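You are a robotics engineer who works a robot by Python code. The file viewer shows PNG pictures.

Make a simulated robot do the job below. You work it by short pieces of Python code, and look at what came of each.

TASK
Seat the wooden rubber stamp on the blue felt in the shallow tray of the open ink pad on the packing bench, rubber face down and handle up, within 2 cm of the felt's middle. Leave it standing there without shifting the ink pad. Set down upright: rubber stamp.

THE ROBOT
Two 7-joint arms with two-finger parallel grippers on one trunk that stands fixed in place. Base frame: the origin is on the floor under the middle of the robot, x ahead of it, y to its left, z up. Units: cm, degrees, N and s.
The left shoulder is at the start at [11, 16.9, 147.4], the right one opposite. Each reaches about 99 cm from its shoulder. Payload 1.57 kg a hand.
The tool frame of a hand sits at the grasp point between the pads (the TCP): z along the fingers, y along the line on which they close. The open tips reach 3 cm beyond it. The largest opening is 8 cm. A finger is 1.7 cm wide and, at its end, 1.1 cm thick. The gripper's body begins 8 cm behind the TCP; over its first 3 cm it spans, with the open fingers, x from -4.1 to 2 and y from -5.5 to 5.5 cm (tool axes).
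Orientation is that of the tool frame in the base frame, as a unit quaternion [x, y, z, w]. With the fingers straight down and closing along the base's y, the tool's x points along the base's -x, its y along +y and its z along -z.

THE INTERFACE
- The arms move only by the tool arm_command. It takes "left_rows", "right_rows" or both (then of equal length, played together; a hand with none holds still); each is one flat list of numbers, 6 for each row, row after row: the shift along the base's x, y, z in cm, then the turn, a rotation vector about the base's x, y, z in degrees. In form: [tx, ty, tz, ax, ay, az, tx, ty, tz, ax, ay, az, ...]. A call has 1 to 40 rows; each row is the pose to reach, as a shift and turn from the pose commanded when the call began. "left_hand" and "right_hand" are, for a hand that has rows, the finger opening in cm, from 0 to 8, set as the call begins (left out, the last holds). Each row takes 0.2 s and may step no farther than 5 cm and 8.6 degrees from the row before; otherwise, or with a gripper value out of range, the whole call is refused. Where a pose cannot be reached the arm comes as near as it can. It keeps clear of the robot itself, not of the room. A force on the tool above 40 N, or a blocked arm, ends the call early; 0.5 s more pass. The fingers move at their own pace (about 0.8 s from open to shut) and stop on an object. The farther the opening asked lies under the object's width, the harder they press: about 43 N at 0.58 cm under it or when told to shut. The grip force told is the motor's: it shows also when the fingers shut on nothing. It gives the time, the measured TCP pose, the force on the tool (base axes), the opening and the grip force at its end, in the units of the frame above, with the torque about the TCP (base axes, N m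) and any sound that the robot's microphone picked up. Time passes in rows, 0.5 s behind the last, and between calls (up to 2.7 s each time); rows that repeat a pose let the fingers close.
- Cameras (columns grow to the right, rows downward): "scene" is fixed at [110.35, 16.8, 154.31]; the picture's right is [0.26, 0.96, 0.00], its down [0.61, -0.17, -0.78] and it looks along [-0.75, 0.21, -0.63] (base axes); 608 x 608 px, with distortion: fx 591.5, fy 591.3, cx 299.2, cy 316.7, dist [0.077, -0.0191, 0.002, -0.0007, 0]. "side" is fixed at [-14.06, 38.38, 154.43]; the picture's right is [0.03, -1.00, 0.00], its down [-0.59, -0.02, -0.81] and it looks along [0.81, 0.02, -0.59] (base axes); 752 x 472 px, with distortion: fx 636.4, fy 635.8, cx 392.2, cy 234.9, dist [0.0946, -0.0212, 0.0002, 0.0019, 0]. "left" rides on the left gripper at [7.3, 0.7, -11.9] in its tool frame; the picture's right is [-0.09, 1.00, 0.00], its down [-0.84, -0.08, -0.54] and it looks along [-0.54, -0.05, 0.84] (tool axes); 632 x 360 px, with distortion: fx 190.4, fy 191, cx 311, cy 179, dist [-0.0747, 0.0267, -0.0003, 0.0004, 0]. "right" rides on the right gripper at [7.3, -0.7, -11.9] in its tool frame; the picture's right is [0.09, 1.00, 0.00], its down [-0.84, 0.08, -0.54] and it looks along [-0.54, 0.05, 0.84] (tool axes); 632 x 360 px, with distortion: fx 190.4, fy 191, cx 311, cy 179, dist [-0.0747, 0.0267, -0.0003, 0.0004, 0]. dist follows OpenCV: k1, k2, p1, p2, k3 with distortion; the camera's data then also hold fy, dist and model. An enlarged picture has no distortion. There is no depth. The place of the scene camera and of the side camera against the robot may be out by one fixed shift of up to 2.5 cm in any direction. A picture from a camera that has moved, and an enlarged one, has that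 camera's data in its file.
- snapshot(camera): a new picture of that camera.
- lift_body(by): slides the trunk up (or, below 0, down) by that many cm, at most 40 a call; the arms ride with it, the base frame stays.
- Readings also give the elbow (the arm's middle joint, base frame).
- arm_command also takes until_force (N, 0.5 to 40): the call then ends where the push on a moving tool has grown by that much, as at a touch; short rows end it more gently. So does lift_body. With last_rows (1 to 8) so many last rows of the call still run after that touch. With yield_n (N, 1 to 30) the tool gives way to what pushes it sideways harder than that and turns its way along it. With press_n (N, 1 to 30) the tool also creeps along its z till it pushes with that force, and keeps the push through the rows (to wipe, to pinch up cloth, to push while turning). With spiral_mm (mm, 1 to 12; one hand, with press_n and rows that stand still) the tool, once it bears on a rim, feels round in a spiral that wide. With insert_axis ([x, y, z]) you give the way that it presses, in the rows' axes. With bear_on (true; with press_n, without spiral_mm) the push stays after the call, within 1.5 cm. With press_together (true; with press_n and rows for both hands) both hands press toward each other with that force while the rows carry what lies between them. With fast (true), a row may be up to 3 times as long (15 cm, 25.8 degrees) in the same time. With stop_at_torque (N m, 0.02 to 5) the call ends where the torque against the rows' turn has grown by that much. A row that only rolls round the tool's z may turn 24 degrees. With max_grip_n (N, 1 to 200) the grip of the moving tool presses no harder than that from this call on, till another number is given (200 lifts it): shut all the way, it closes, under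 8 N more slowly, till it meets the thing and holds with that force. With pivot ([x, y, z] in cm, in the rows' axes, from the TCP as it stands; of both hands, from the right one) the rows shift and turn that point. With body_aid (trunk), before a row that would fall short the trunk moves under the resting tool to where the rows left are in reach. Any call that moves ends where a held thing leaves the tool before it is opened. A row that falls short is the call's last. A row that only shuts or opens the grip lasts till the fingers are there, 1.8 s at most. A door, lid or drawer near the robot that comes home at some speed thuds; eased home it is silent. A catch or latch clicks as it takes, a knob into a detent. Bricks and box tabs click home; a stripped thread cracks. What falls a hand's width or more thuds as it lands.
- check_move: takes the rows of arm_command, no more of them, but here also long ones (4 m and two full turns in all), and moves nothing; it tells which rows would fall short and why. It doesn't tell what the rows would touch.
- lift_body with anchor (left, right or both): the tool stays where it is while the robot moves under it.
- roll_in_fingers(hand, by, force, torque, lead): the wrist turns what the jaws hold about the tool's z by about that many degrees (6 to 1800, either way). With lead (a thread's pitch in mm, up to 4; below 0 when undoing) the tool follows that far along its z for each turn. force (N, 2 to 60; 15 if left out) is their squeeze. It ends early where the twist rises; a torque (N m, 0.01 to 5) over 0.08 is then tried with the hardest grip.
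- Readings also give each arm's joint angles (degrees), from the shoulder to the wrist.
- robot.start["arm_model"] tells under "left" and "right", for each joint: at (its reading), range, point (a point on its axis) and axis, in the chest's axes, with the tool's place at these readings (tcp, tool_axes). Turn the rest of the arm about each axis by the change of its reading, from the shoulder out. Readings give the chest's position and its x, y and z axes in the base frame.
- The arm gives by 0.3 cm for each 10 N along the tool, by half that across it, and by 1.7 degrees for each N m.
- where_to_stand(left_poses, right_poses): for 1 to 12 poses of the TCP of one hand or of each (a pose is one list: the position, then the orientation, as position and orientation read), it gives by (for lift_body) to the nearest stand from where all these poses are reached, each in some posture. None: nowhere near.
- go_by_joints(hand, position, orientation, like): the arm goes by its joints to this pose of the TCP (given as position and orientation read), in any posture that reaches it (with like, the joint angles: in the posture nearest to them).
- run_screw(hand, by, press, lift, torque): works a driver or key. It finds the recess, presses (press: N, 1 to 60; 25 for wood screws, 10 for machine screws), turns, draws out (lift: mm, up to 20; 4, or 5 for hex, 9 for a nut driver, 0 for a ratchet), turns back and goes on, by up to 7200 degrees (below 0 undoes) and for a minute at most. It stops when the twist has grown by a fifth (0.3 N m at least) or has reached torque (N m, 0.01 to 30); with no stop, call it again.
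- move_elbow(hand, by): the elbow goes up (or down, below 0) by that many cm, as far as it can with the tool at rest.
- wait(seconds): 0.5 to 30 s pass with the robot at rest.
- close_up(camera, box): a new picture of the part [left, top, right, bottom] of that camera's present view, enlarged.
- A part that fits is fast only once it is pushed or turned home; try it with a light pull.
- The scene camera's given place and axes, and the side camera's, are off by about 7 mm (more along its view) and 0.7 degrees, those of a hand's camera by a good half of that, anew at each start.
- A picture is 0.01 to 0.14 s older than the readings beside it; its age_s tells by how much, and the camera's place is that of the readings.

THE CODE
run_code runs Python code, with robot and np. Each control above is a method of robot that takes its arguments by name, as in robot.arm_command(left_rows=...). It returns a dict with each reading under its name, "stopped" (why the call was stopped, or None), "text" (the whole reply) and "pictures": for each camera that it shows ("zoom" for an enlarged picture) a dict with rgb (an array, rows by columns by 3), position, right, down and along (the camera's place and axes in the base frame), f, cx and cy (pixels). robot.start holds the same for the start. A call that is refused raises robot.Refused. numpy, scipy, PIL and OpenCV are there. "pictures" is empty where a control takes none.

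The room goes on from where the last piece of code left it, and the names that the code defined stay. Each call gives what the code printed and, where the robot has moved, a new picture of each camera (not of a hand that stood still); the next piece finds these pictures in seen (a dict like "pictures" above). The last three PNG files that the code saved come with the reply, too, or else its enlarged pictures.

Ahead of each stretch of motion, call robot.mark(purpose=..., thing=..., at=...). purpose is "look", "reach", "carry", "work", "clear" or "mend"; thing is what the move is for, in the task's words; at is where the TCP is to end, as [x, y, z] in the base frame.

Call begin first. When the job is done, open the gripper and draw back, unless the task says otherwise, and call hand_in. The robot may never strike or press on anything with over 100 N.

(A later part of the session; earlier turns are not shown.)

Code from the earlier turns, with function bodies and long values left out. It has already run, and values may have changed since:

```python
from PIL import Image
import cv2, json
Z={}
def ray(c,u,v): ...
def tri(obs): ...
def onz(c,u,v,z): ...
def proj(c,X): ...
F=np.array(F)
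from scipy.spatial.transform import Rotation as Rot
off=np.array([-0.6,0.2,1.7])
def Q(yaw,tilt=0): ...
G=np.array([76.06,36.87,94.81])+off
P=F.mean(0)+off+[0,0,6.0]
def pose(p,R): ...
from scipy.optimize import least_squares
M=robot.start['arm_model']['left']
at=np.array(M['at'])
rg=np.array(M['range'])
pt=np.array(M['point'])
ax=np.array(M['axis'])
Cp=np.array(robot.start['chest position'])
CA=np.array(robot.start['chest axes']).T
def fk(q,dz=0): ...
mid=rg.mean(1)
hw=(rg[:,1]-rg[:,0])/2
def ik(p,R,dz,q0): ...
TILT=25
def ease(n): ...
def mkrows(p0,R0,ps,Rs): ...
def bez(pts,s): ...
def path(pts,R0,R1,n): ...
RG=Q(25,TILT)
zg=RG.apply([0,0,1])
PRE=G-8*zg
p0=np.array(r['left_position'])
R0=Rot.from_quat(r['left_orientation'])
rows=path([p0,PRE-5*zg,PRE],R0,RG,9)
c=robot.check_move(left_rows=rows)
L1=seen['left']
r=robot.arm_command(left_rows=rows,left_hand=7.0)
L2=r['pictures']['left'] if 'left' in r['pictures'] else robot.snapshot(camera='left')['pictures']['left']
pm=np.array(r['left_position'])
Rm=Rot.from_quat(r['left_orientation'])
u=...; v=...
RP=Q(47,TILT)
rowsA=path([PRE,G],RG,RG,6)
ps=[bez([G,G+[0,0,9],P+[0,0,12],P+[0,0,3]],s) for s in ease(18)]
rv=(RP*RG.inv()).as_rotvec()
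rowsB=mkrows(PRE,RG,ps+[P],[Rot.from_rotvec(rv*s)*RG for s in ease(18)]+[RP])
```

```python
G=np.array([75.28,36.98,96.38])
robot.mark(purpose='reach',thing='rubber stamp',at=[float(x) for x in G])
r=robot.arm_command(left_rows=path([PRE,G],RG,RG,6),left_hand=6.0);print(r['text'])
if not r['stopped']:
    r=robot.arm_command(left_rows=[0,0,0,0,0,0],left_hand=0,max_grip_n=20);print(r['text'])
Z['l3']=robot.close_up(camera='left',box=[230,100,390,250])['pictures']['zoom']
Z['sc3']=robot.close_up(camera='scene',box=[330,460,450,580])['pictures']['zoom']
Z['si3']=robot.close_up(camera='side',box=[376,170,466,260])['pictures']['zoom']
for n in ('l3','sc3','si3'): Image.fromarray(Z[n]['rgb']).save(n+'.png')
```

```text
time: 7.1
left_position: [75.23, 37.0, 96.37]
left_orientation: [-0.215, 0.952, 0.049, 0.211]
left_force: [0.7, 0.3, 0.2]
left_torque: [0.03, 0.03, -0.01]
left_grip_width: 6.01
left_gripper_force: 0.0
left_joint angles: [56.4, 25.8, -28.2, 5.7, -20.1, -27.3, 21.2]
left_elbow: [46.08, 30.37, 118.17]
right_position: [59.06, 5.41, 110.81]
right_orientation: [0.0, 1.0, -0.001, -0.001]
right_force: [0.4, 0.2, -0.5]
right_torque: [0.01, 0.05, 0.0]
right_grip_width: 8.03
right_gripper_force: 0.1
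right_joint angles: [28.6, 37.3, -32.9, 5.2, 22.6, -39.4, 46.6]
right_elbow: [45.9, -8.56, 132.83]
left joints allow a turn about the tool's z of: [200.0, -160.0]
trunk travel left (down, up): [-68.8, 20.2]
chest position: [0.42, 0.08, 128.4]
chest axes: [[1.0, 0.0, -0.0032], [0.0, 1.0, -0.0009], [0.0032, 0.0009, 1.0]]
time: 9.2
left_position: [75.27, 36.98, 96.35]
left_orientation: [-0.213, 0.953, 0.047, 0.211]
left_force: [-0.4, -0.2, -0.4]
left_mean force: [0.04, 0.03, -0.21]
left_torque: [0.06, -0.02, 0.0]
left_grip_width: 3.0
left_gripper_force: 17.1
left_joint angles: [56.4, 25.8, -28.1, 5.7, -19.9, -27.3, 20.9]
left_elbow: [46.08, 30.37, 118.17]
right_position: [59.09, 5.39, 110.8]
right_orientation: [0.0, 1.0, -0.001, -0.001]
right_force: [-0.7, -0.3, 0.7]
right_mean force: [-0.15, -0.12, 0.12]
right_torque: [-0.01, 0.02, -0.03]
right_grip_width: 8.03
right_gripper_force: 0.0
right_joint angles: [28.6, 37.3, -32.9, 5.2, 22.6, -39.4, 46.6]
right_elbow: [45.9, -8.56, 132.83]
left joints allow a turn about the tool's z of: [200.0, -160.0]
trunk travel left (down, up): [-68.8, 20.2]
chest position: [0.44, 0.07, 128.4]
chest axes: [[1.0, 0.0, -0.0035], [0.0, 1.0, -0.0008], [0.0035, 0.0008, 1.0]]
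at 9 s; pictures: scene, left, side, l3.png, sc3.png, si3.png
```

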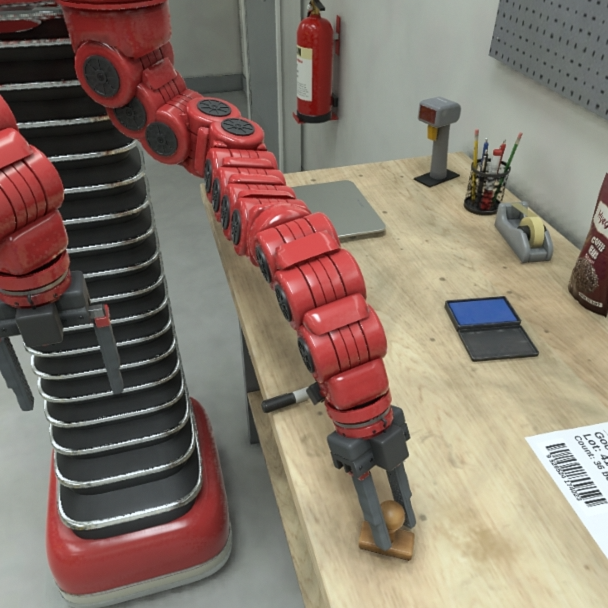

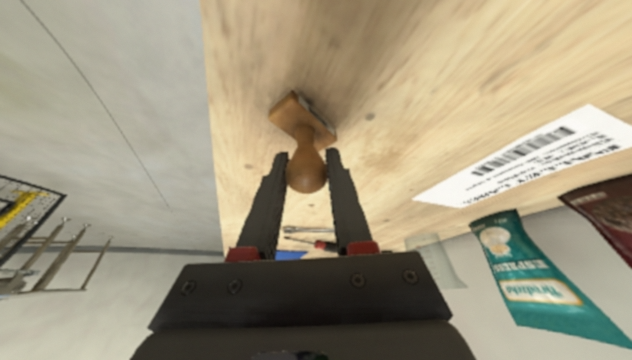

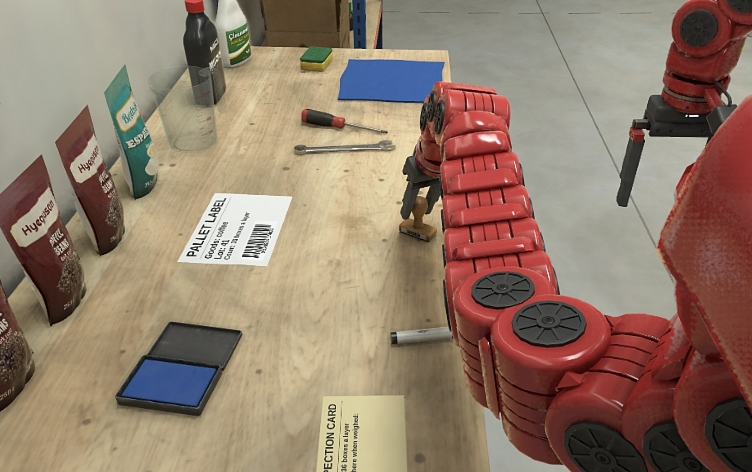

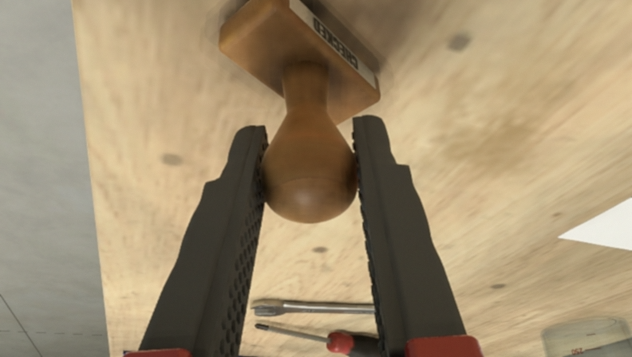

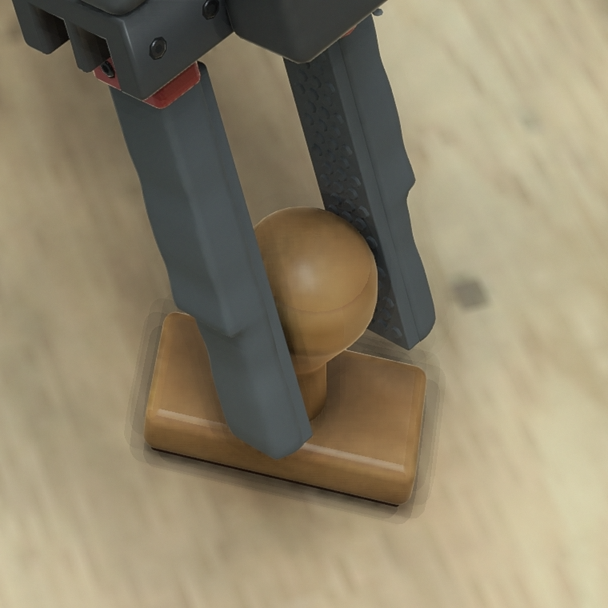

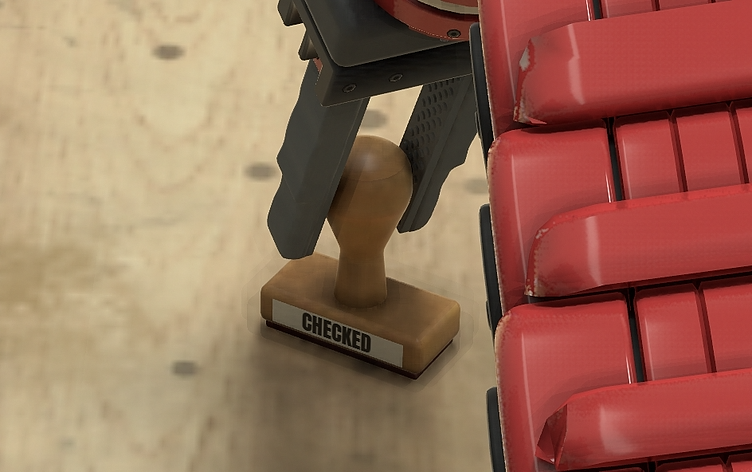

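```python
P=G+(F.mean(0)-np.array([76.05,36.8,88.8]))
H=P+[0,0,2.5]
print(P)
rows=path([G,G+[0,0,7],G+[-6,6,9],H+[6,-6,7],H+[0,0,5],H],RG,RP,20)
print(np.linalg.norm(np.diff(np.vstack([np.zeros(6),np.array(rows).reshape(-1,6)]),axis=0)[:,:3],axis=1))
c=robot.check_move(left_rows=rows);print(c['text'])
if 'every row' in c['text']:
    robot.mark(purpose='carry',thing='rubber stamp',at=[float(x) for x in P])
    r=robot.arm_command(left_rows=rows);print(r['text'])
    Z['l4']=robot.close_up(camera='left',box=[210,40,410,220])['pictures']['zoom']
    Z['sc4']=robot.close_up(camera='scene',box=[425,235,555,365])['pictures']['zoom']
    Z['si4']=robot.close_up(camera='side',box=[90,290,260,425])['pictures']['zoom']
    for n in ('l4','sc4','si4'): Image.fromarray(Z[n]['rgb']).save(n+'.png')
```

```text
[40.1  68.83 97.74]
[0.66 0.9  1.14 1.46 1.96 2.68 3.53 4.38 5.06 5.43 5.42 5.02 4.31 3.43
 2.54 1.78 1.22 0.88 0.66 0.47]
every row is in reach
Traceback (most recent call last):
  File "code12", line 10, in <module>
    r=robot.arm_command(left_rows=rows);print(r['text'])
Refused: row 9 steps farther than a row can; nothing moved
at 9 s; pictures: scene, side
```

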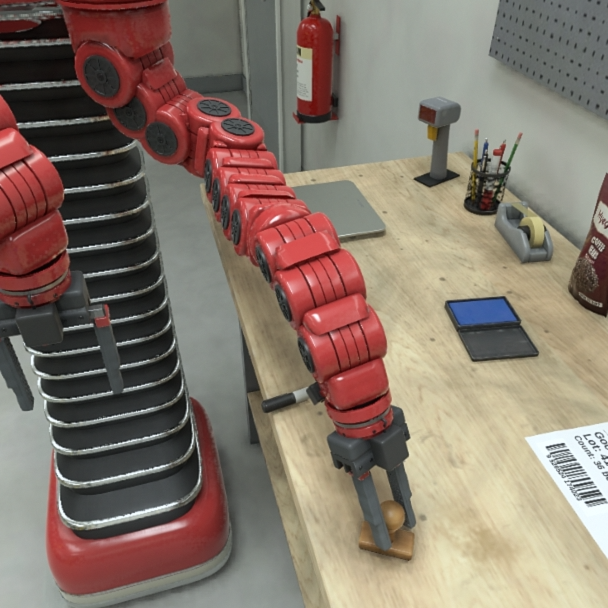

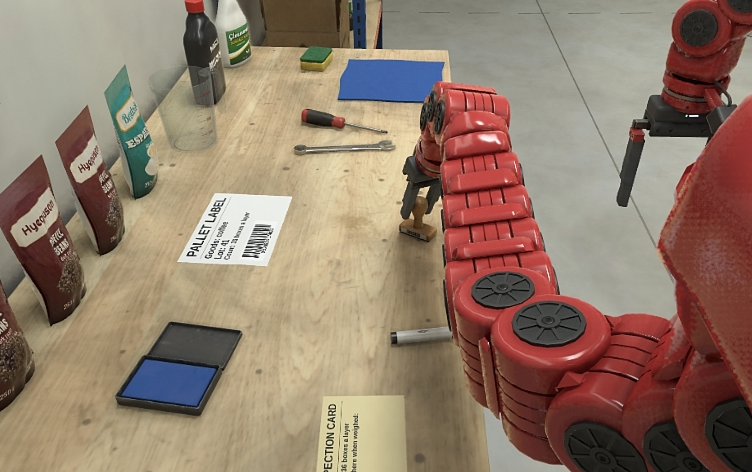

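```python
rows=path([G,G+[0,0,7],G+[-6,6,9],H+[6,-6,7],H+[0,0,5],H],RG,RP,25)
st=np.linalg.norm(np.diff(np.vstack([np.zeros(6),np.array(rows).reshape(-1,6)]),axis=0)[:,:3],axis=1);print(st.max())
robot.mark(purpose='carry',thing='rubber stamp',at=[float(x) for x in P])
r=robot.arm_command(left_rows=rows);print(r['text'])
Z['l4']=robot.close_up(camera='left',box=[210,40,410,220])['pictures']['zoom']
Z['sc4']=robot.close_up(camera='scene',box=[425,235,555,365])['pictures']['zoom']
Z['si4']=robot.close_up(camera='side',box=[90,290,260,425])['pictures']['zoom']
for n in ('l4','sc4','si4'): Image.fromarray(Z[n]['rgb']).save(n+'.png')
```

```text
4.385833900183636
time: 12.6
left_position: [54.45, 55.68, 105.26]
left_orientation: [-0.314, 0.924, 0.069, 0.204]
left_force: [-0.9, -0.5, 0.6]
left_torque: [-0.02, -0.05, -0.05]
left_grip_width: 1.43
left_gripper_force: 0.0
left_joint angles: [72.4, 17.6, -34.5, 21.4, -50.4, -39.4, -19.6]
left_elbow: [37.65, 35.15, 117.73]
right_position: [59.3, 5.29, 110.64]
right_orientation: [0.0, 1.0, -0.001, -0.002]
right_force: [0.2, -0.8, -0.2]
right_torque: [0.01, 0.01, -0.02]
right_grip_width: 8.03
right_gripper_force: 0.1
right_joint angles: [28.9, 37.2, -33.1, 5.0, 22.2, -39.1, 46.4]
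right_elbow: [45.67, -8.52, 132.71]
left joints allow a turn about the tool's z of: [150.0, -190.0]
trunk travel left (down, up): [-68.9, 20.1]
chest position: [0.48, 0.03, 128.9]
chest axes: [[1.0, 0.0001, -0.0038], [-0.0001, 1.0, -0.0002], [0.0038, 0.0002, 1.0]]
stopped in row 16 (left hand): the held thing left the tool; the commanded pose is now the measured one
at 13 s; pictures: scene, left, side, l4.png, sc4.png, si4.png
```

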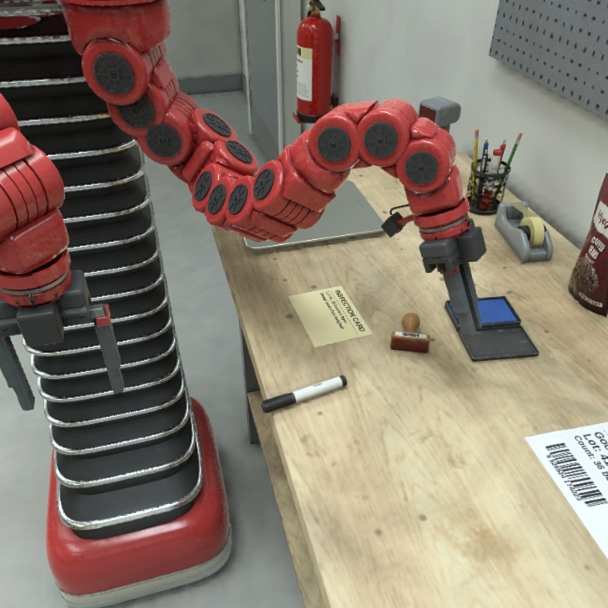

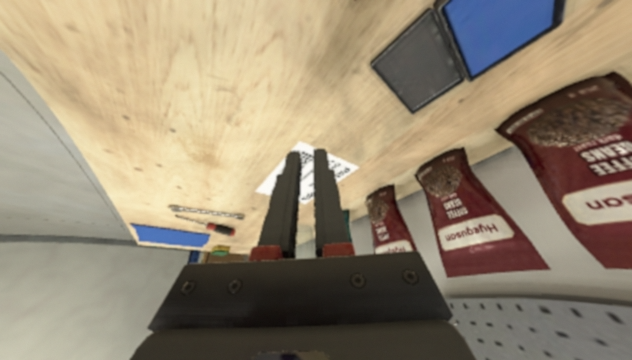

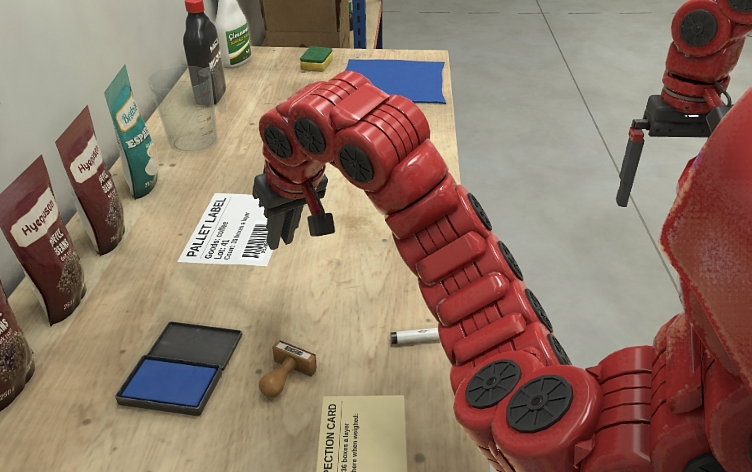

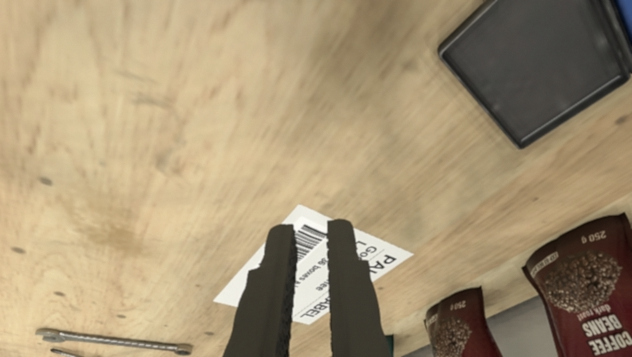

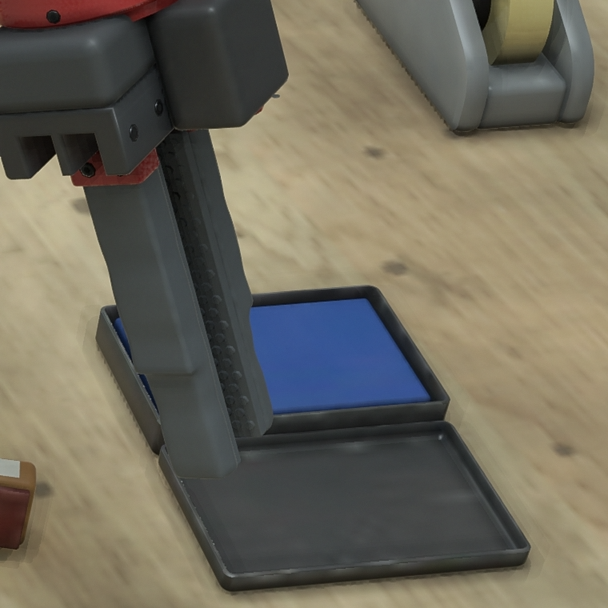

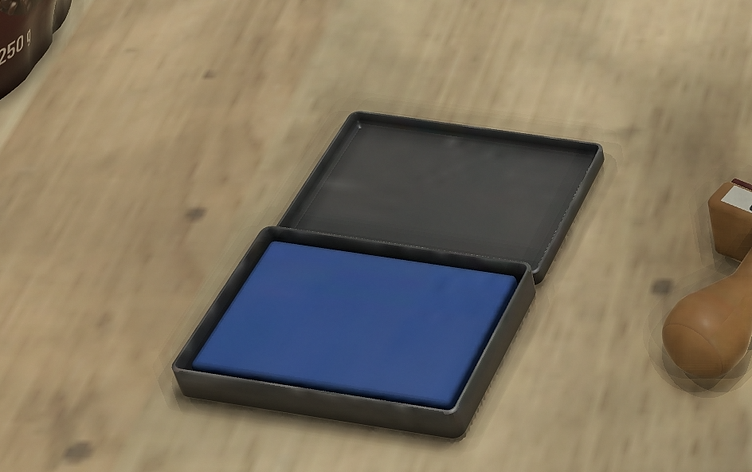

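```python
Z['sc5']=robot.close_up(camera='scene',box=[370,293,450,373])['pictures']['zoom']
Z['si5']=robot.close_up(camera='side',box=[238,328,338,408])['pictures']['zoom']
for n in ('sc5','si5'): Image.fromarray(Z[n]['rgb']).save(n+'.png')
for X,uv in zip(F,[(451,406),(193,363),(273,241),(517,275)]):
    print(X,onz(Z['si4'],*uv,90.16))
print(Rot.from_quat(r['left_orientation']).apply([0,0,1]))
```

```text
[37.1  64.14 90.16] [37.03 64.07 90.16]
[38.53 74.03 90.17] [38.67 73.97 90.16]
[44.65 73.13 90.18] [44.65 73.08 90.16]
[43.19 63.29 90.15] [43.22 63.26 90.16]
[ 0.33  0.26 -0.91]
at 13 s; pictures: sc5.png, si5.png
```

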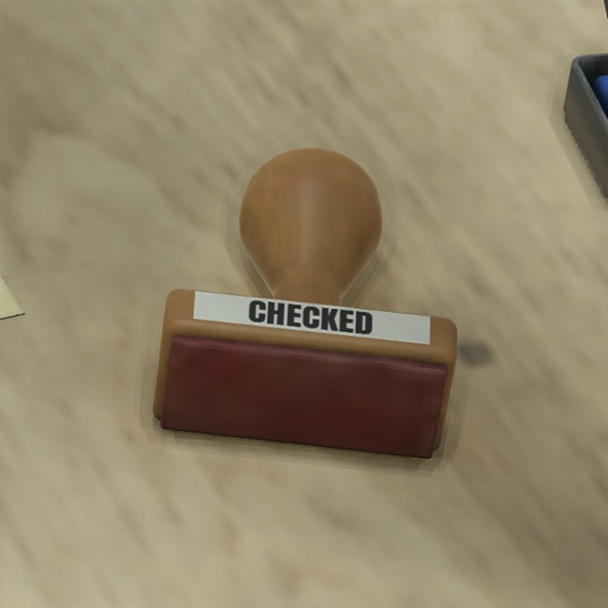

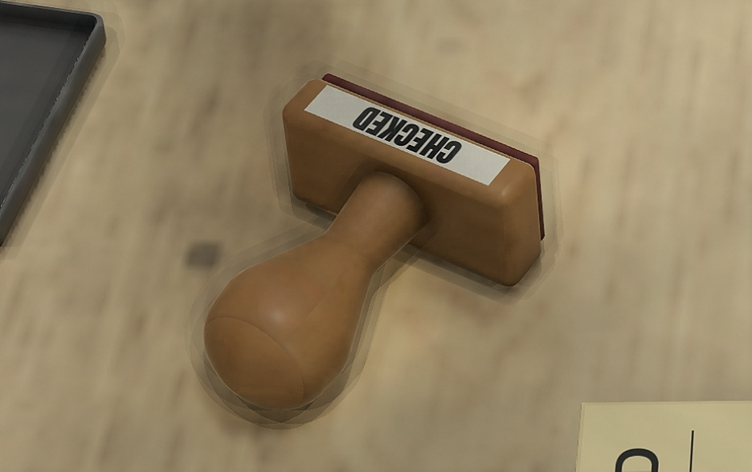

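```python
def T(a,b):
    X,e=tri([(Z['sc5'],*a),(Z['si5'],*b)]);return X,e
pts={}
for n,a,b in [('rub_top_-y',(172,337),(538,159)),('rub_top_+y',(447,365),(327,74)),('lab_rub_-y',(193,319),(510,158)),('lab_rub_+y',(430,345),(327,85)),('lab_h_-y',(195,292),(490,185)),('lab_h_+y',(430,317),(304,110)),('knob',(311,219),(281,334)),('rub_bot_-y',(161,428),(544,238))]:
    pts[n],e=T(a,b);print(n,pts[n],e)
d=pts['rub_top_+y']-pts['rub_top_-y'];print(np.linalg.norm(d),np.degrees(np.arctan2(d[1],d[0])))
d=pts['lab_h_+y']-pts['lab_h_-y'];print(np.linalg.norm(d),np.degrees(np.arctan2(d[1],d[0])))
print('rub bottom on table',onz(Z['sc5'],161,428,88.95),onz(Z['sc5'],432,458,88.95))
sc=robot.start['pictures']['scene']
for n,uv in dict(scanner=(437,180),pens=(482,208),tape1=(522,262),tape2=(498,228),bag=(590,305),scale1=(385,232),scale2=(245,250),scale3=(350,183),marker1=(265,406),marker2=(345,382)).items():
    print(n,onz(sc,*uv,88.8)+off)
# where the knob sat in the fingers
X,e=tri([(Z['sc3'],308,277),(Z['si3'],366,180)]);print('knob in grip',X,e)
Rg=Rot.from_quat([-0.213,0.953,0.047,0.211]);pg=np.array([75.27,36.98,96.35])
print(proj(Z['l3'],pg),[proj(Z['l3'],pg+Rg.apply([sx*.6,sy*1.5,3])) for sx in (-1,1) for sy in (-1,1)])
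print([proj(Z['sc3'],pg-off+Rg.apply([sx*.6,sy*1.5,3])) for sx in (-1,1) for sy in (-1,1)])
print([proj(Z['si3'],pg-off+Rg.apply([sx*.6,sy*1.5,3])) for sx in (-1,1) for sy in (-1,1)])
print(Rg.inv().apply(X+off-pg))
```

```text
rub_top_-y [44.62 50.37 91.58] [0.07, 0.07]
rub_top_+y [47.06 55.56 91.64] [0.09, 0.09]
lab_rub_-y [44.42 50.94 91.8 ] [0.04, 0.04]
lab_rub_+y [46.54 55.43 91.8 ] [0.06, 0.06]
lab_h_-y [43.61 51.3  91.8 ] [0.07, 0.07]
lab_h_+y [45.72 55.8  91.82] [0.05, 0.05]
knob [40.45 55.54 90.39] [0.07, 0.07]
rub_bot_-y [44.62 50.41 88.98] [0.05, 0.05]
5.73474183743521 64.80144281949836
4.977457662769944 64.86752880216036
rub bottom on table [44.59 50.48 88.95] [47.02 55.73 88.95]
scanner [-10.84  85.05  90.5 ]
pens [ 4.81 88.59 90.5 ]
tape1 [26.62 85.29 90.5 ]
tape2 [13.66 87.51 90.5 ]
bag [42.01 89.21 90.5 ]
scale1 [ 8.67 63.74 90.5 ]
scale2 [ 7.72 33.51 90.5 ]
scale3 [-15.13  64.1   90.5 ]
marker1 [50.54 28.   90.5 ]
marker2 [48.97 41.03 90.5 ]
knob in grip [76.18 36.69 94.94] [0.15, 0.15]
[320.58 177.81] [array([282.72, 153.29]), array([361.02, 146.96]), array([278.35, 124.68]), array([359.72, 117.84])]
[array([302.2 , 429.54]), array([392.32, 350.3 ]), array([264.4 , 407.75]), array([354.1 , 330.08])]
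[array([374.3 , 215.67]), array([292.36, 235.94]), array([388.03, 245.16]), array([305.84, 265.79])]
[-0.34 -0.22 -0.16]
at 13 s; pictures: none, as the robot has not moved
```

```python
def unit(v): v=np.array(v,float);return v/np.linalg.norm(v)
def dirv(y): return np.array([np.cos(np.radians(y)),np.sin(np.radians(y)),0])
def tool_from_stamp(O,h,u,phi,flip=False,ht=1.0,ut=-0.6):
    c,s=np.cos(np.radians(phi)),np.sin(np.radians(phi))
    z=-c*h-s*u;x=s*h-c*u
    if flip:x=-x
    y=np.cross(z,x)
    return O+ht*h+ut*u-3*z,Rot.from_matrix(np.c_[x,y,z])
off=np.array([-0.75,0.15,1.6])
O1=np.array([45.83,53.02,90.28])+off
h1=unit(dirv(154.85)+[0,0,0.018]);u1=unit(np.array([0,0,1.])-h1*h1[2])
FO=F.mean(0)+off
up=np.array([0,0,1.])
qn=np.array(r['left_joint angles'])
for phi in (45,55):
  for flip in (False,True):
    p1,R1=tool_from_stamp(O1,h1,u1,phi,flip)
    print(phi,flip,'pick',p1,robot.where_to_stand(left_poses=[pose(p1,R1)])['text'])
    for hy in (-8,10,20,140,150,172):
        p2,R2=tool_from_stamp(FO,up,-dirv(hy),phi,flip)
        print('    ',hy,robot.where_to_stand(left_poses=[pose(p2,R2)])['text'],robot.where_to_stand(left_poses=[pose(p1,R1),pose(p1+[0,0,7],R1),pose(p2,R2),pose(p2+[0,0,6],R2)])['text'],round((R2*R1.inv()).magnitude()*57.3))
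```

```text
45 False pick [42.28 54.48 93.46] by: 0.0
     -8 by: 0.0 by: 0.0 168
     10 by: 0.0 by: 0.0 155
     20 by: 0.0 by: 0.0 148
     140 by: -10.0 by: 0.0 90
     150 by: None by: None 89
     172 by: None by: None 90
45 True pick [42.28 54.48 93.46] by: 0.0
     -8 by: 0.0 by: 0.0 168
     10 by: 0.0 by: 0.0 155
     20 by: 0.0 by: 0.0 148
     140 by: -10.0 by: 0.0 90
     150 by: None by: None 89
     172 by: None by: None 90
55 False pick [42.65 54.31 93.79] by: 0.0
     -8 by: -10.0 by: 0.0 168
     10 by: 0.0 by: 0.0 155
     20 by: 0.0 by: 0.0 148
     140 by: -20.0 by: 0.0 90
     150 by: None by: None 89
     172 by: None by: None 90
55 True pick [42.65 54.31 93.79] by: 0.0
     -8 by: -10.0 by: 0.0 168
     10 by: 0.0 by: 0.0 155
     20 by: 0.0 by: 0.0 148
     140 by: -20.0 by: 0.0 90
     150 by: None by: None 89
     172 by: None by: None 90
at 13 s; pictures: scene, left, side
```

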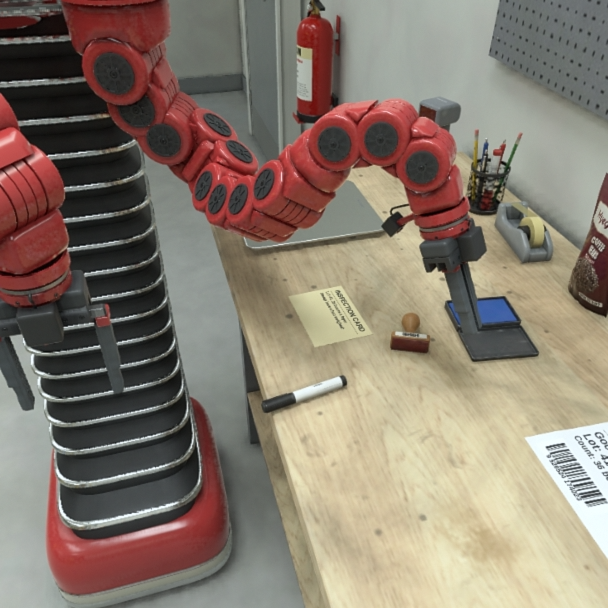

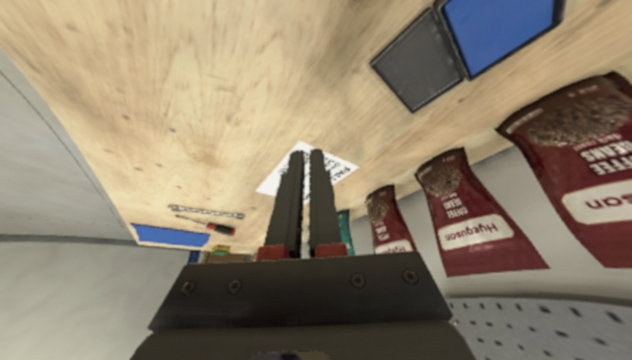

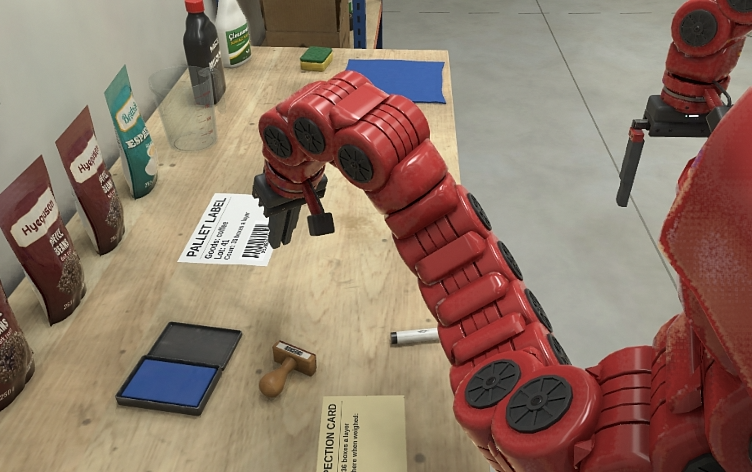

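```python
def QR(yaw,tilt,roll): return Q(yaw,tilt)*Rot.from_euler('z',roll,degrees=True)
pc=np.array(r['left_position']);Rc=Rot.from_quat(r['left_orientation'])
def joints_pts(q,dz):
    R=np.eye(3);t=np.zeros(3);out=[]
    for i in range(7):
        out.append(Cp+[0,0,dz]+CA@(R@pt[i]+t))
        Ri=Rot.from_rotvec(ax[i]*np.radians(q[i]-at[i])).as_matrix()
        t=t+R@(pt[i]-Ri@pt[i]);R=R@Ri
    return np.array(out)
def ik2(p,R,dz,q0):
    def f(q):
        pp,RR=fk(q,dz)
        return np.r_[pp-p,np.degrees(Rot.from_matrix(RR@R.as_matrix().T).as_rotvec())*0.5,0.003*(q-q0)*np.linalg.norm(ax,axis=1)]
    s=least_squares(f,np.clip(q0,rg[:,0]+.01,rg[:,1]-.01),bounds=(rg[:,0],rg[:,1]))
    return s.x,np.linalg.norm(s.fun[:6])
print(fk(qn,-10)[0],joints_pts(qn,-10))
def plan(phi,hy,roll0,droll):
    flip=abs(roll0)>90
    p1,R1=tool_from_stamp(O1,h1,u1,phi,flip);p2,R2=tool_from_stamp(FO,up,-dirv(hy),phi,flip)
    z1=R1.apply([0,0,1]);pre=p1-5*z1
    W=[]
    for s in np.linspace(0,1,9)[1:]:
        W.append((pc+(pre-pc)*s,QR(38+(-25.15-38)*s,24.5+(90-phi-24.5)*s,roll0*s)))
    W+=[(p1,R1),(p1+[0,0,6],R1)]
    for s in np.linspace(0,1,13)[1:]:
        W.append((p1+[0,0,6]+(p2-p1)*s,QR(-25.15+(hy+25.15)*s,90-phi+(2*phi-90)*s,roll0+droll*s)))
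    W+=[(p2,R2),(p2-9*R2.apply([0,0,1])+[0,0,4],R2)]
    return W
for phi,hy,r0,dr in [(50,15,0,180),(50,15,0,-180),(50,15,180,-180),(50,15,-180,180)]:
    W=plan(phi,hy,r0,dr)
    print(phi,hy,r0,dr,robot.check_move(left_rows=mkrows(pc,Rc,[w[0] for w in W],[w[1] for w in W]))['text'])
    q=qn
    for i,w in enumerate(W):
        q,e=ik2(*w,-10,q)
        if i in (3,7,8,9,15,21,22,23): print('    ',i,q.round(0),round(e,2),joints_pts(q,-10)[[3,4,5]].round(0).tolist())
```

```text
[ 58.3   54.89 101.36] [[ 11.1   17.01 137.39]
 [ 13.78  25.48 122.48]
 [ 19.13  32.75 115.99]
 [ 41.86  34.31 113.56]
 [ 43.34  37.62 118.04]
 [ 51.03  49.45 120.85]
 [ 53.06  50.97 115.42]]
50 15 0 180 left hand would fall short: row 2, 3, 4, 5, 6, 7, 8, 9, 10, 11, 12, 13, 14, 15, 16, 17, 18, 19, 20, 21, 24 (row 2: joint 3, 6 at its end (1 is at the shoulder); short by 0.8 cm and 3.0 degrees; another posture of the arm reaches the last pose; with body_aid the robot looks for a place from which the rows are in reach)
     3 [105.  18. -36.  15. -12. -39. -45.] 7.3 [[28.0, 48.0, 115.0], [30.0, 52.0, 119.0], [40.0, 62.0, 119.0]]
     7 [124.  31. -34.  -5.  45. -23. -99.] 0.0 [[15.0, 54.0, 126.0], [18.0, 58.0, 124.0], [27.0, 62.0, 114.0]]
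     8 [118.  28. -32.  -6.  38. -21. -97.] 0.0 [[18.0, 54.0, 124.0], [21.0, 59.0, 121.0], [30.0, 60.0, 110.0]]
     9 [123.  33. -35.  -5.  49. -23. -94.] 0.0 [[17.0, 52.0, 128.0], [20.0, 57.0, 126.0], [30.0, 60.0, 116.0]]
     15 [ 131.   30.  -36.   -3.   44.  -21. -170.] 0.0 [[12.0, 53.0, 125.0], [15.0, 58.0, 124.0], [25.0, 63.0, 115.0]]
     21 [ 113.   33.  -36.  -13.  -71.    9. -123.] 0.0 [[23.0, 51.0, 128.0], [26.0, 53.0, 124.0], [23.0, 64.0, 115.0]]
     22 [ 112.   28.  -33.  -12.  -74.    7. -131.] 0.0 [[22.0, 53.0, 124.0], [25.0, 55.0, 119.0], [23.0, 64.0, 109.0]]
     23 [ 117.   37.  -36.  -16.  -61.   14. -131.] 0.0 [[22.0, 50.0, 131.0], [23.0, 53.0, 127.0], [16.0, 62.0, 118.0]]
50 15 0 -180 left hand would fall short: row 2, 3, 4, 5, 6, 7, 8, 9, 10, 11, 12, 13, 14, 15, 16, 17, 18, 19, 20, 24 (row 2: joint 3, 6 at its end (1 is at the shoulder); short by 0.8 cm and 3.0 degrees; another posture of the arm reaches the last pose; with body_aid the robot looks for a place from which the rows are in reach)
     3 [105.  18. -36.  15. -12. -39. -45.] 7.3 [[28.0, 48.0, 115.0], [30.0, 52.0, 119.0], [40.0, 62.0, 119.0]]
     7 [124.  31. -34.  -5.  45. -23. -99.] 0.0 [[15.0, 54.0, 126.0], [18.0, 58.0, 124.0], [27.0, 62.0, 114.0]]
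     8 [118.  28. -32.  -6.  38. -21. -97.] 0.0 [[18.0, 54.0, 124.0], [21.0, 59.0, 121.0], [30.0, 60.0, 110.0]]
     9 [123.  33. -35.  -5.  49. -23. -94.] 0.0 [[17.0, 52.0, 128.0], [20.0, 57.0, 126.0], [30.0, 60.0, 116.0]]
     15 [113.  33. -23. -12.  68. -18. -27.] 0.0 [[15.0, 56.0, 130.0], [16.0, 60.0, 126.0], [25.0, 63.0, 115.0]]
     21 [110.  33. -17. -17.  93. -15.  39.] 0.0 [[13.0, 58.0, 130.0], [13.0, 61.0, 125.0], [23.0, 64.0, 115.0]]
     22 [110.  28. -16. -15.  92. -14.  32.] 0.0 [[11.0, 59.0, 123.0], [12.0, 61.0, 118.0], [23.0, 64.0, 109.0]]
     23 [130.  37. -28. -17.  95. -19.  47.] 0.0 [[9.0, 54.0, 134.0], [8.0, 57.0, 129.0], [16.0, 62.0, 118.0]]
50 15 180 -180 left hand would fall short: row 2, 3, 4, 5, 6, 7, 8, 9, 10, 11, 12, 13, 14, 15, 16, 17, 18, 19, 20, 24 (row 2: joint 3, 6 at its end (1 is at the shoulder); short by 0.8 cm and 11.0 degrees; another posture of the arm reaches the last pose; with body_aid the robot looks for a place from which the rows are in reach)
     3 [ 105.   18.  -36.   15.  -12.  -39. -135.] 7.3 [[28.0, 48.0, 115.0], [30.0, 52.0, 119.0], [40.0, 62.0, 119.0]]
     7 [ 119.   37.  -36.   13.   54.  -39. -172.] 32.59 [[21.0, 50.0, 132.0], [24.0, 51.0, 136.0], [38.0, 53.0, 140.0]]
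     8 [ 103.   32.  -36.   10.   28.  -39. -172.] 33.84 [[29.0, 48.0, 127.0], [33.0, 50.0, 131.0], [47.0, 53.0, 132.0]]
     9 [ 116.   37.  -36.   13.   53.  -39. -172.] 30.05 [[22.0, 50.0, 132.0], [26.0, 51.0, 136.0], [40.0, 52.0, 140.0]]
     15 [ 131.   30.  -36.   -3.   44.  -21. -170.] 0.0 [[12.0, 53.0, 125.0], [15.0, 58.0, 124.0], [25.0, 63.0, 115.0]]
     21 [ 123.   31.  -27.  -10.   71.  -15. -104.] 0.0 [[11.0, 56.0, 127.0], [12.0, 60.0, 124.0], [23.0, 64.0, 115.0]]
     22 [ 120.   27.  -23.   -9.   65.  -13. -110.] 0.0 [[10.0, 57.0, 122.0], [12.0, 61.0, 118.0], [23.0, 64.0, 109.0]]
     23 [ 141.   36.  -35.  -11.   84.  -18. -108.] 0.0 [[7.0, 52.0, 131.0], [7.0, 57.0, 128.0], [16.0, 62.0, 118.0]]
50 15 -180 180 left hand would fall short: row 2, 3, 4, 5, 6, 7, 8, 9, 10, 11, 12, 13, 14, 15, 16, 17, 18, 19, 24 (row 2: joint 3, 6 at its end (1 is at the shoulder); short by 1.0 cm and 8.0 degrees; another posture of the arm reaches the last pose; with body_aid the robot looks for a place from which the rows are in reach)
     3 [105.  18. -36.  15. -12. -39.  45.] 7.3 [[28.0, 48.0, 115.0], [30.0, 52.0, 119.0], [40.0, 62.0, 119.0]]
     7 [122.  32. -32.  -7.  48. -23.  76.] 0.0 [[15.0, 54.0, 127.0], [18.0, 59.0, 125.0], [27.0, 62.0, 114.0]]
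     8 [115.  29. -30.  -7.  42. -20.  78.] 0.0 [[18.0, 55.0, 124.0], [21.0, 59.0, 121.0], [30.0, 60.0, 110.0]]
     9 [119.  34. -33.  -7.  53. -23.  80.] 0.0 [[18.0, 53.0, 129.0], [21.0, 57.0, 127.0], [30.0, 60.0, 116.0]]
     15 [131.  30. -36.  -3.  44. -21.  10.] 0.0 [[12.0, 53.0, 125.0], [15.0, 58.0, 124.0], [25.0, 63.0, 115.0]]
     21 [135.  28. -36.  -1.  38. -18. -66.] 0.0 [[9.0, 53.0, 123.0], [12.0, 58.0, 123.0], [23.0, 64.0, 115.0]]
     22 [131.  24. -33.  -2.  31. -16. -73.] 0.0 [[10.0, 54.0, 119.0], [12.0, 59.0, 117.0], [23.0, 64.0, 109.0]]
     23 [ 141.   36.  -35.  -11.   83.  -18. -108.] 0.02 [[7.0, 52.0, 131.0], [7.0, 57.0, 128.0], [16.0, 62.0, 118.0]]
at 13 s; pictures: scene, side
```

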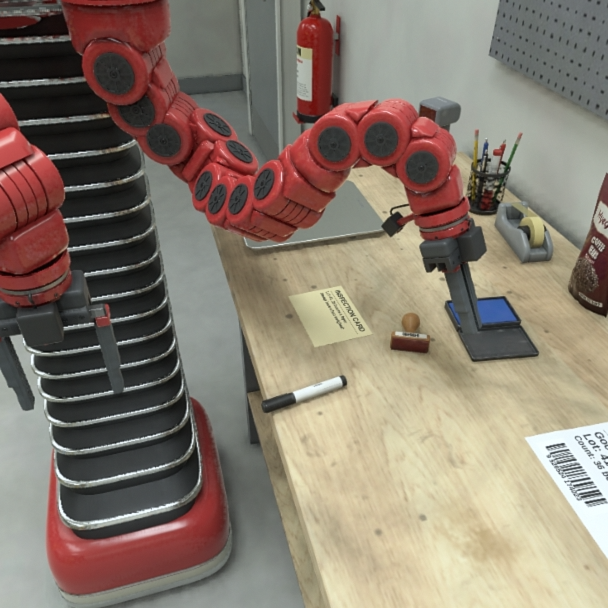

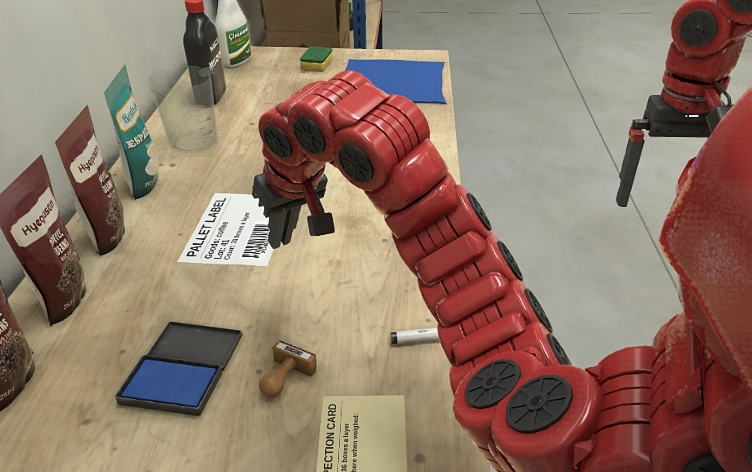

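```python
n_seg=np.round(np.linalg.norm(ax,axis=1)).astype(int);axu=ax/np.linalg.norm(ax,axis=1)[:,None];print(n_seg)
def rot(i,deg): return Rot.from_rotvec(axu[i]*np.radians(deg))
# mean direction of each segmented joint at the start posture
d5=-axu[4]*np.sign(-axu[4][0]);d7=np.array(M['tool_axes'][2])
d_before4=rot(3,-4*at[3]).apply(d5);d_before3=rot(2,-2*at[2]).apply(d_before4);d_before2=rot(1,-3*at[1]).apply(d_before3)
print(d5,rot(5,3*at[5]).apply(d5),d7,d_before4,d_before3,d_before2, d_before4@axu[3],d_before3@axu[2],d_before2@axu[1])
data=[([67.6,27.6,-36.2,7.2,-18.8,-31.2,23.8],[72.44,35.74,103.59],[-0.216,0.952,0.05,0.211],[0.42,0.08,128.37],[43.41,30.47,122.11]),
([56.4,25.8,-28.2,5.7,-20.1,-27.3,21.2],[75.23,37.0,96.37],[-0.215,0.952,0.049,0.211],[0.42,0.08,128.4],[46.08,30.37,118.17]),
([72.4,17.6,-34.5,21.4,-50.4,-39.4,-19.6],[54.45,55.68,105.26],[-0.314,0.924,0.069,0.204],[0.48,0.03,128.9],[37.65,35.15,117.73])]
for q,p,o,c,e in data:
    pp,RR=fk(np.array(q),c[2]-Cp[2]);print(pp-p,Rot.from_matrix(RR@Rot.from_quat(o).as_matrix().T).as_rotvec(degrees=True))
print(robot.wait.__doc__ if hasattr(robot.wait,'__doc__') else '')
```

```text
[1 3 2 4 1 3 1]
[ 0.82 -0.3   0.49] [ 0.01  0.   -1.  ] [ 0.01  0.   -1.  ] [ 0.96 -0.23  0.16] [0.63 0.71 0.32] [ 0.  0. -1.] 2.0979140363923152e-05 6.940439892711584e-05 -9.615232138607529e-05
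[-1.15  1.97 -0.9 ] [-0.09 -0.18 -0.12]
[-1.36  1.42 -0.21] [-0.03 -0.29 -0.12]
[ 3.85 -0.79 -3.83] [-0.15 -0.22 -0.13]
None
at 13 s; pictures: none, as the robot has not moved
```

```python
dbef={1:d_before2,2:d_before3,3:d_before4,5:d5}
def build(L):
    piv=[]
    for i in range(7):
        if n_seg[i]==1: piv.append((i,pt[i]));continue
        P_=[np.zeros(3)]
        for k in range(1,n_seg[i]): P_.append(P_[-1]+L[i]*rot(i,k*at[i]).apply(dbef[i]))
        P_=np.array(P_);P_+=pt[i]-P_.mean(0)
        piv+=[(i,p) for p in P_]
    return piv
def rodr(a,th):
    K=np.array([[0,-a[2],a[1]],[a[2],0,-a[0]],[-a[1],a[0],0]]);return np.eye(3)+np.sin(th)*K+(1-np.cos(th))*K@K
TA=np.array(M['tool_axes']).T;TC=np.array(M['tcp'])
def fk2(q,dz,piv,allp=False):
    R=np.eye(3);t=np.zeros(3);out=[]
    Rs=[rodr(axu[i],np.radians(q[i]-at[i])) for i in range(7)]
    for i,p in piv:
        if allp: out.append(Cp+[0,0,dz]+CA@(R@p+t))
        t=t+R@(p-Rs[i]@p);R=R@Rs[i]
    res=(Cp+[0,0,dz]+CA@(R@TC+t), CA@R@TA)
    return res+(np.array(out),) if allp else res
def res(x):
    piv=build({1:x[0],2:x[1],3:x[2],5:x[3]})
    return np.r_[np.concatenate([fk2(np.array(q),c[2]-Cp[2],piv)[0]+[0.39,0,-0.19]-p for q,p,o,c,e in data]),0.05*(x-6)]
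s=least_squares(res,[6,6,6,6.]);print(s.x,s.fun)
PIV=build(dict(zip((1,2,3,5),s.x)))
print(fk2(qn,-10,PIV,True)[2])
```

```text
[-20.27   4.22  -5.    13.55] [-0.47  1.52 -0.64 -0.35  0.95  0.08  2.1  -3.22 -1.16 -1.31 -0.09 -0.55
  0.38]
[[ 11.1   17.01 137.39]
 [ 18.14  39.21 109.5 ]
 [ 16.29  33.36 128.83]
 [ 12.75  22.23 145.4 ]
 [ 17.14  29.99 120.69]
 [ 20.25  31.9  118.58]
 [ 48.76  33.19 116.45]
 [ 43.88  32.19 116.  ]
 [ 39.67  30.27 114.09]
 [ 36.72  27.69 110.98]
 [ 41.19  35.19 120.89]
 [ 41.56  36.48 123.88]
 [ 48.74  47.6  126.75]
 [ 56.35  57.01 120.67]
 [ 50.92  48.54 118.27]]
at 13 s; pictures: none, as the robot has not moved
```

```python
def build(L):
    piv=[]
    for i in range(7):
        if n_seg[i]==1: piv.append((i,pt[i]));continue
        P_=[np.zeros(3)]
        for k in range(1,n_seg[i]): P_.append(P_[-1]+L[i]*rot(i,k*at[i]).apply(dbef[i]))
        P_=np.array(P_);P_+=pt[i]-P_[-1]
        piv+=[(i,p) for p in P_]
    return piv
s=least_squares(res,[6,6,6,6.]);print(s.x,s.fun)
PIV=build(dict(zip((1,2,3,5),s.x)))
print(fk2(qn,-10,PIV,True)[2])
```

```text
[5.83 6.02 5.89 5.36] [ 0.   -0.03  0.    0.02 -0.08 -0.03  0.05  0.05 -0.01 -0.01  0.   -0.01
 -0.03]
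[[ 11.1   17.01 137.39]
 [ 11.06  16.91 128.98]
 [ 11.59  18.59 123.41]
 [ 12.61  21.79 118.65]
 [ 13.81  26.02 115.3 ]
 [ 18.26  28.76 112.3 ]
 [ 23.5   28.66 111.08]
 [ 29.25  29.84 111.6 ]
 [ 34.2   32.1  113.85]
 [ 37.67  35.13 117.52]
 [ 39.14  38.43 121.99]
 [ 40.99  42.17 126.13]
 [ 43.83  46.56 127.27]
 [ 46.84  50.29 124.86]
 [ 48.87  51.81 119.43]]
at 13 s; pictures: none, as the robot has not moved
```

```python
bias=np.array([0.39,0,-0.19])
def FK(q,dz): 
    p,R=fk2(q,dz,PIV);return p+bias,R
def ik3(p,R,dz,q0,wm=0.15,w0=0.0):
    Rm_=R.as_matrix()
    def f(q):
        pp,RR=FK(q,dz)
        return np.r_[pp-p,np.degrees(Rot.from_matrix(RR@Rm_.T).as_rotvec())*0.5,wm*((q-mid)/hw)**4,w0*(q-q0)*n_seg]
    s=least_squares(f,np.clip(q0,rg[:,0]+.01,rg[:,1]-.01),bounds=(rg[:,0],rg[:,1]),max_nfev=60)
    return s.x,np.linalg.norm(s.fun[:6])
q0=np.array([115,28,-30,-6,40,-21,-97.])
for dz in (-10,-4,2):
  for phi,hy in ((50,15),):
    W=plan(phi,hy,0,-180);q=q0;print(dz,phi,hy)
    for i in (7,8,9,15,21,22,23):
        q,e=ik3(*W[i],dz,q);jp=fk2(q,dz,PIV,True)[2]
        print('   ',i,q.round(0),round(e,2),jp[9].round(0),jp[:,2][:13].min().round(0))
W=plan(50,15,0,-180)
qq,e=ik3(W[8][0]-8*W[8][1].apply([0,0,1]),W[8][1],-10,q0);print(qq,e)
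for s_ in np.linspace(0,1,9):
    p,R,jp=fk2(qn+(qq-qn)*s_,-10,PIV,True);print(p,R[:,2],jp[:,2].min().round(0))
```

```text
-10 50 15
    7 [ 126.   37.  -36.   -7.   64.  -26. -101.] 3.48 [ 16.  53. 125.] 117.0
    8 [ 119.   37.  -36.  -10.   67.  -23. -106.] 2.95 [ 19.  52. 123.] 114.0
    9 [123.  37. -36.  -5.  62. -27. -93.] 4.16 [ 18.  53. 126.] 120.0
    15 [129.  37. -36.  -6.  69. -23.   1.] 3.95 [ 14.  53. 125.] 118.0
    21 [132.  37. -36.  -7.  77. -18.  95.] 4.08 [ 12.  53. 125.] 117.0
    22 [128.  37. -36. -12.  93. -16.  74.] 2.46 [ 13.  53. 122.] 111.0
    23 [141.  37. -36.  -5.  71. -22. 101.] 6.41 [  6.  53. 126.] 121.0
-4 50 15
    7 [ 122.   37.  -36.  -11.   70.  -22. -115.] 1.9 [ 17.  53. 129.] 118.0
    8 [ 115.   37.  -36.  -14.   77.  -19. -121.] 0.78 [ 21.  52. 127.] 115.0
    9 [ 119.   37.  -36.  -10.   67.  -23. -106.] 2.95 [ 19.  52. 129.] 120.0
    15 [125.  37. -36. -11.  79. -20. -15.] 2.55 [ 15.  53. 129.] 118.0
    21 [128.  37. -36. -12.  93. -16.  74.] 2.46 [ 13.  53. 128.] 117.0
    22 [124.  36. -36. -15. 109. -14.  55.] 0.02 [ 15.  53. 126.] 113.0
    23 [139.  37. -36.  -9.  82. -20.  81.] 5.32 [  7.  53. 129.] 120.0
2 50 15
    7 [ 119.   35.  -35.  -13.   71.  -19. -123.] 0.01 [ 18.  52. 132.] 119.0
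    8 [ 114.   32.  -32.  -12.   60.  -17. -118.] 0.01 [ 19.  52. 128.] 115.0
    9 [ 115.   37.  -36.  -14.   77.  -19. -121.] 0.78 [ 21.  52. 133.] 121.0
    15 [120.  37. -36. -15.  92. -17. -33.] 0.18 [ 17.  52. 133.] 120.0
    21 [124.  36. -36. -15. 109. -14.  55.] 0.02 [ 15.  53. 132.] 119.0
    22 [123.  30. -29. -12.  86. -12.  58.] 0.0 [ 13.  53. 125.] 113.0
    23 [134.  37. -36. -14.  98. -18.  60.] 3.23 [  9.  53. 133.] 121.0
[129.64  20.39 -36.     9.2   14.41 -39.   -79.71] 3.128597067352094
[ 54.11  55.73 105.37] [ 0.34  0.25 -0.91] 111.0
[ 53.34  57.36 104.57] [ 0.35  0.2  -0.91] 111.0
[ 52.1   58.66 103.59] [ 0.37  0.14 -0.92] 112.0
[ 50.44  59.58 102.55] [ 0.38  0.07 -0.92] 112.0
[ 48.42  60.11 101.55] [ 0.4  -0.01 -0.92] 112.0
[ 46.11  60.27 100.68] [ 0.43 -0.09 -0.9 ] 112.0
[ 43.59  60.07 100.07] [ 0.46 -0.17 -0.87] 113.0
[40.94 59.59 99.8 ] [ 0.5  -0.26 -0.83] 113.0
[38.23 58.89 99.94] [ 0.55 -0.33 -0.76] 112.0
at 13 s; pictures: none, as the robot has not moved
```

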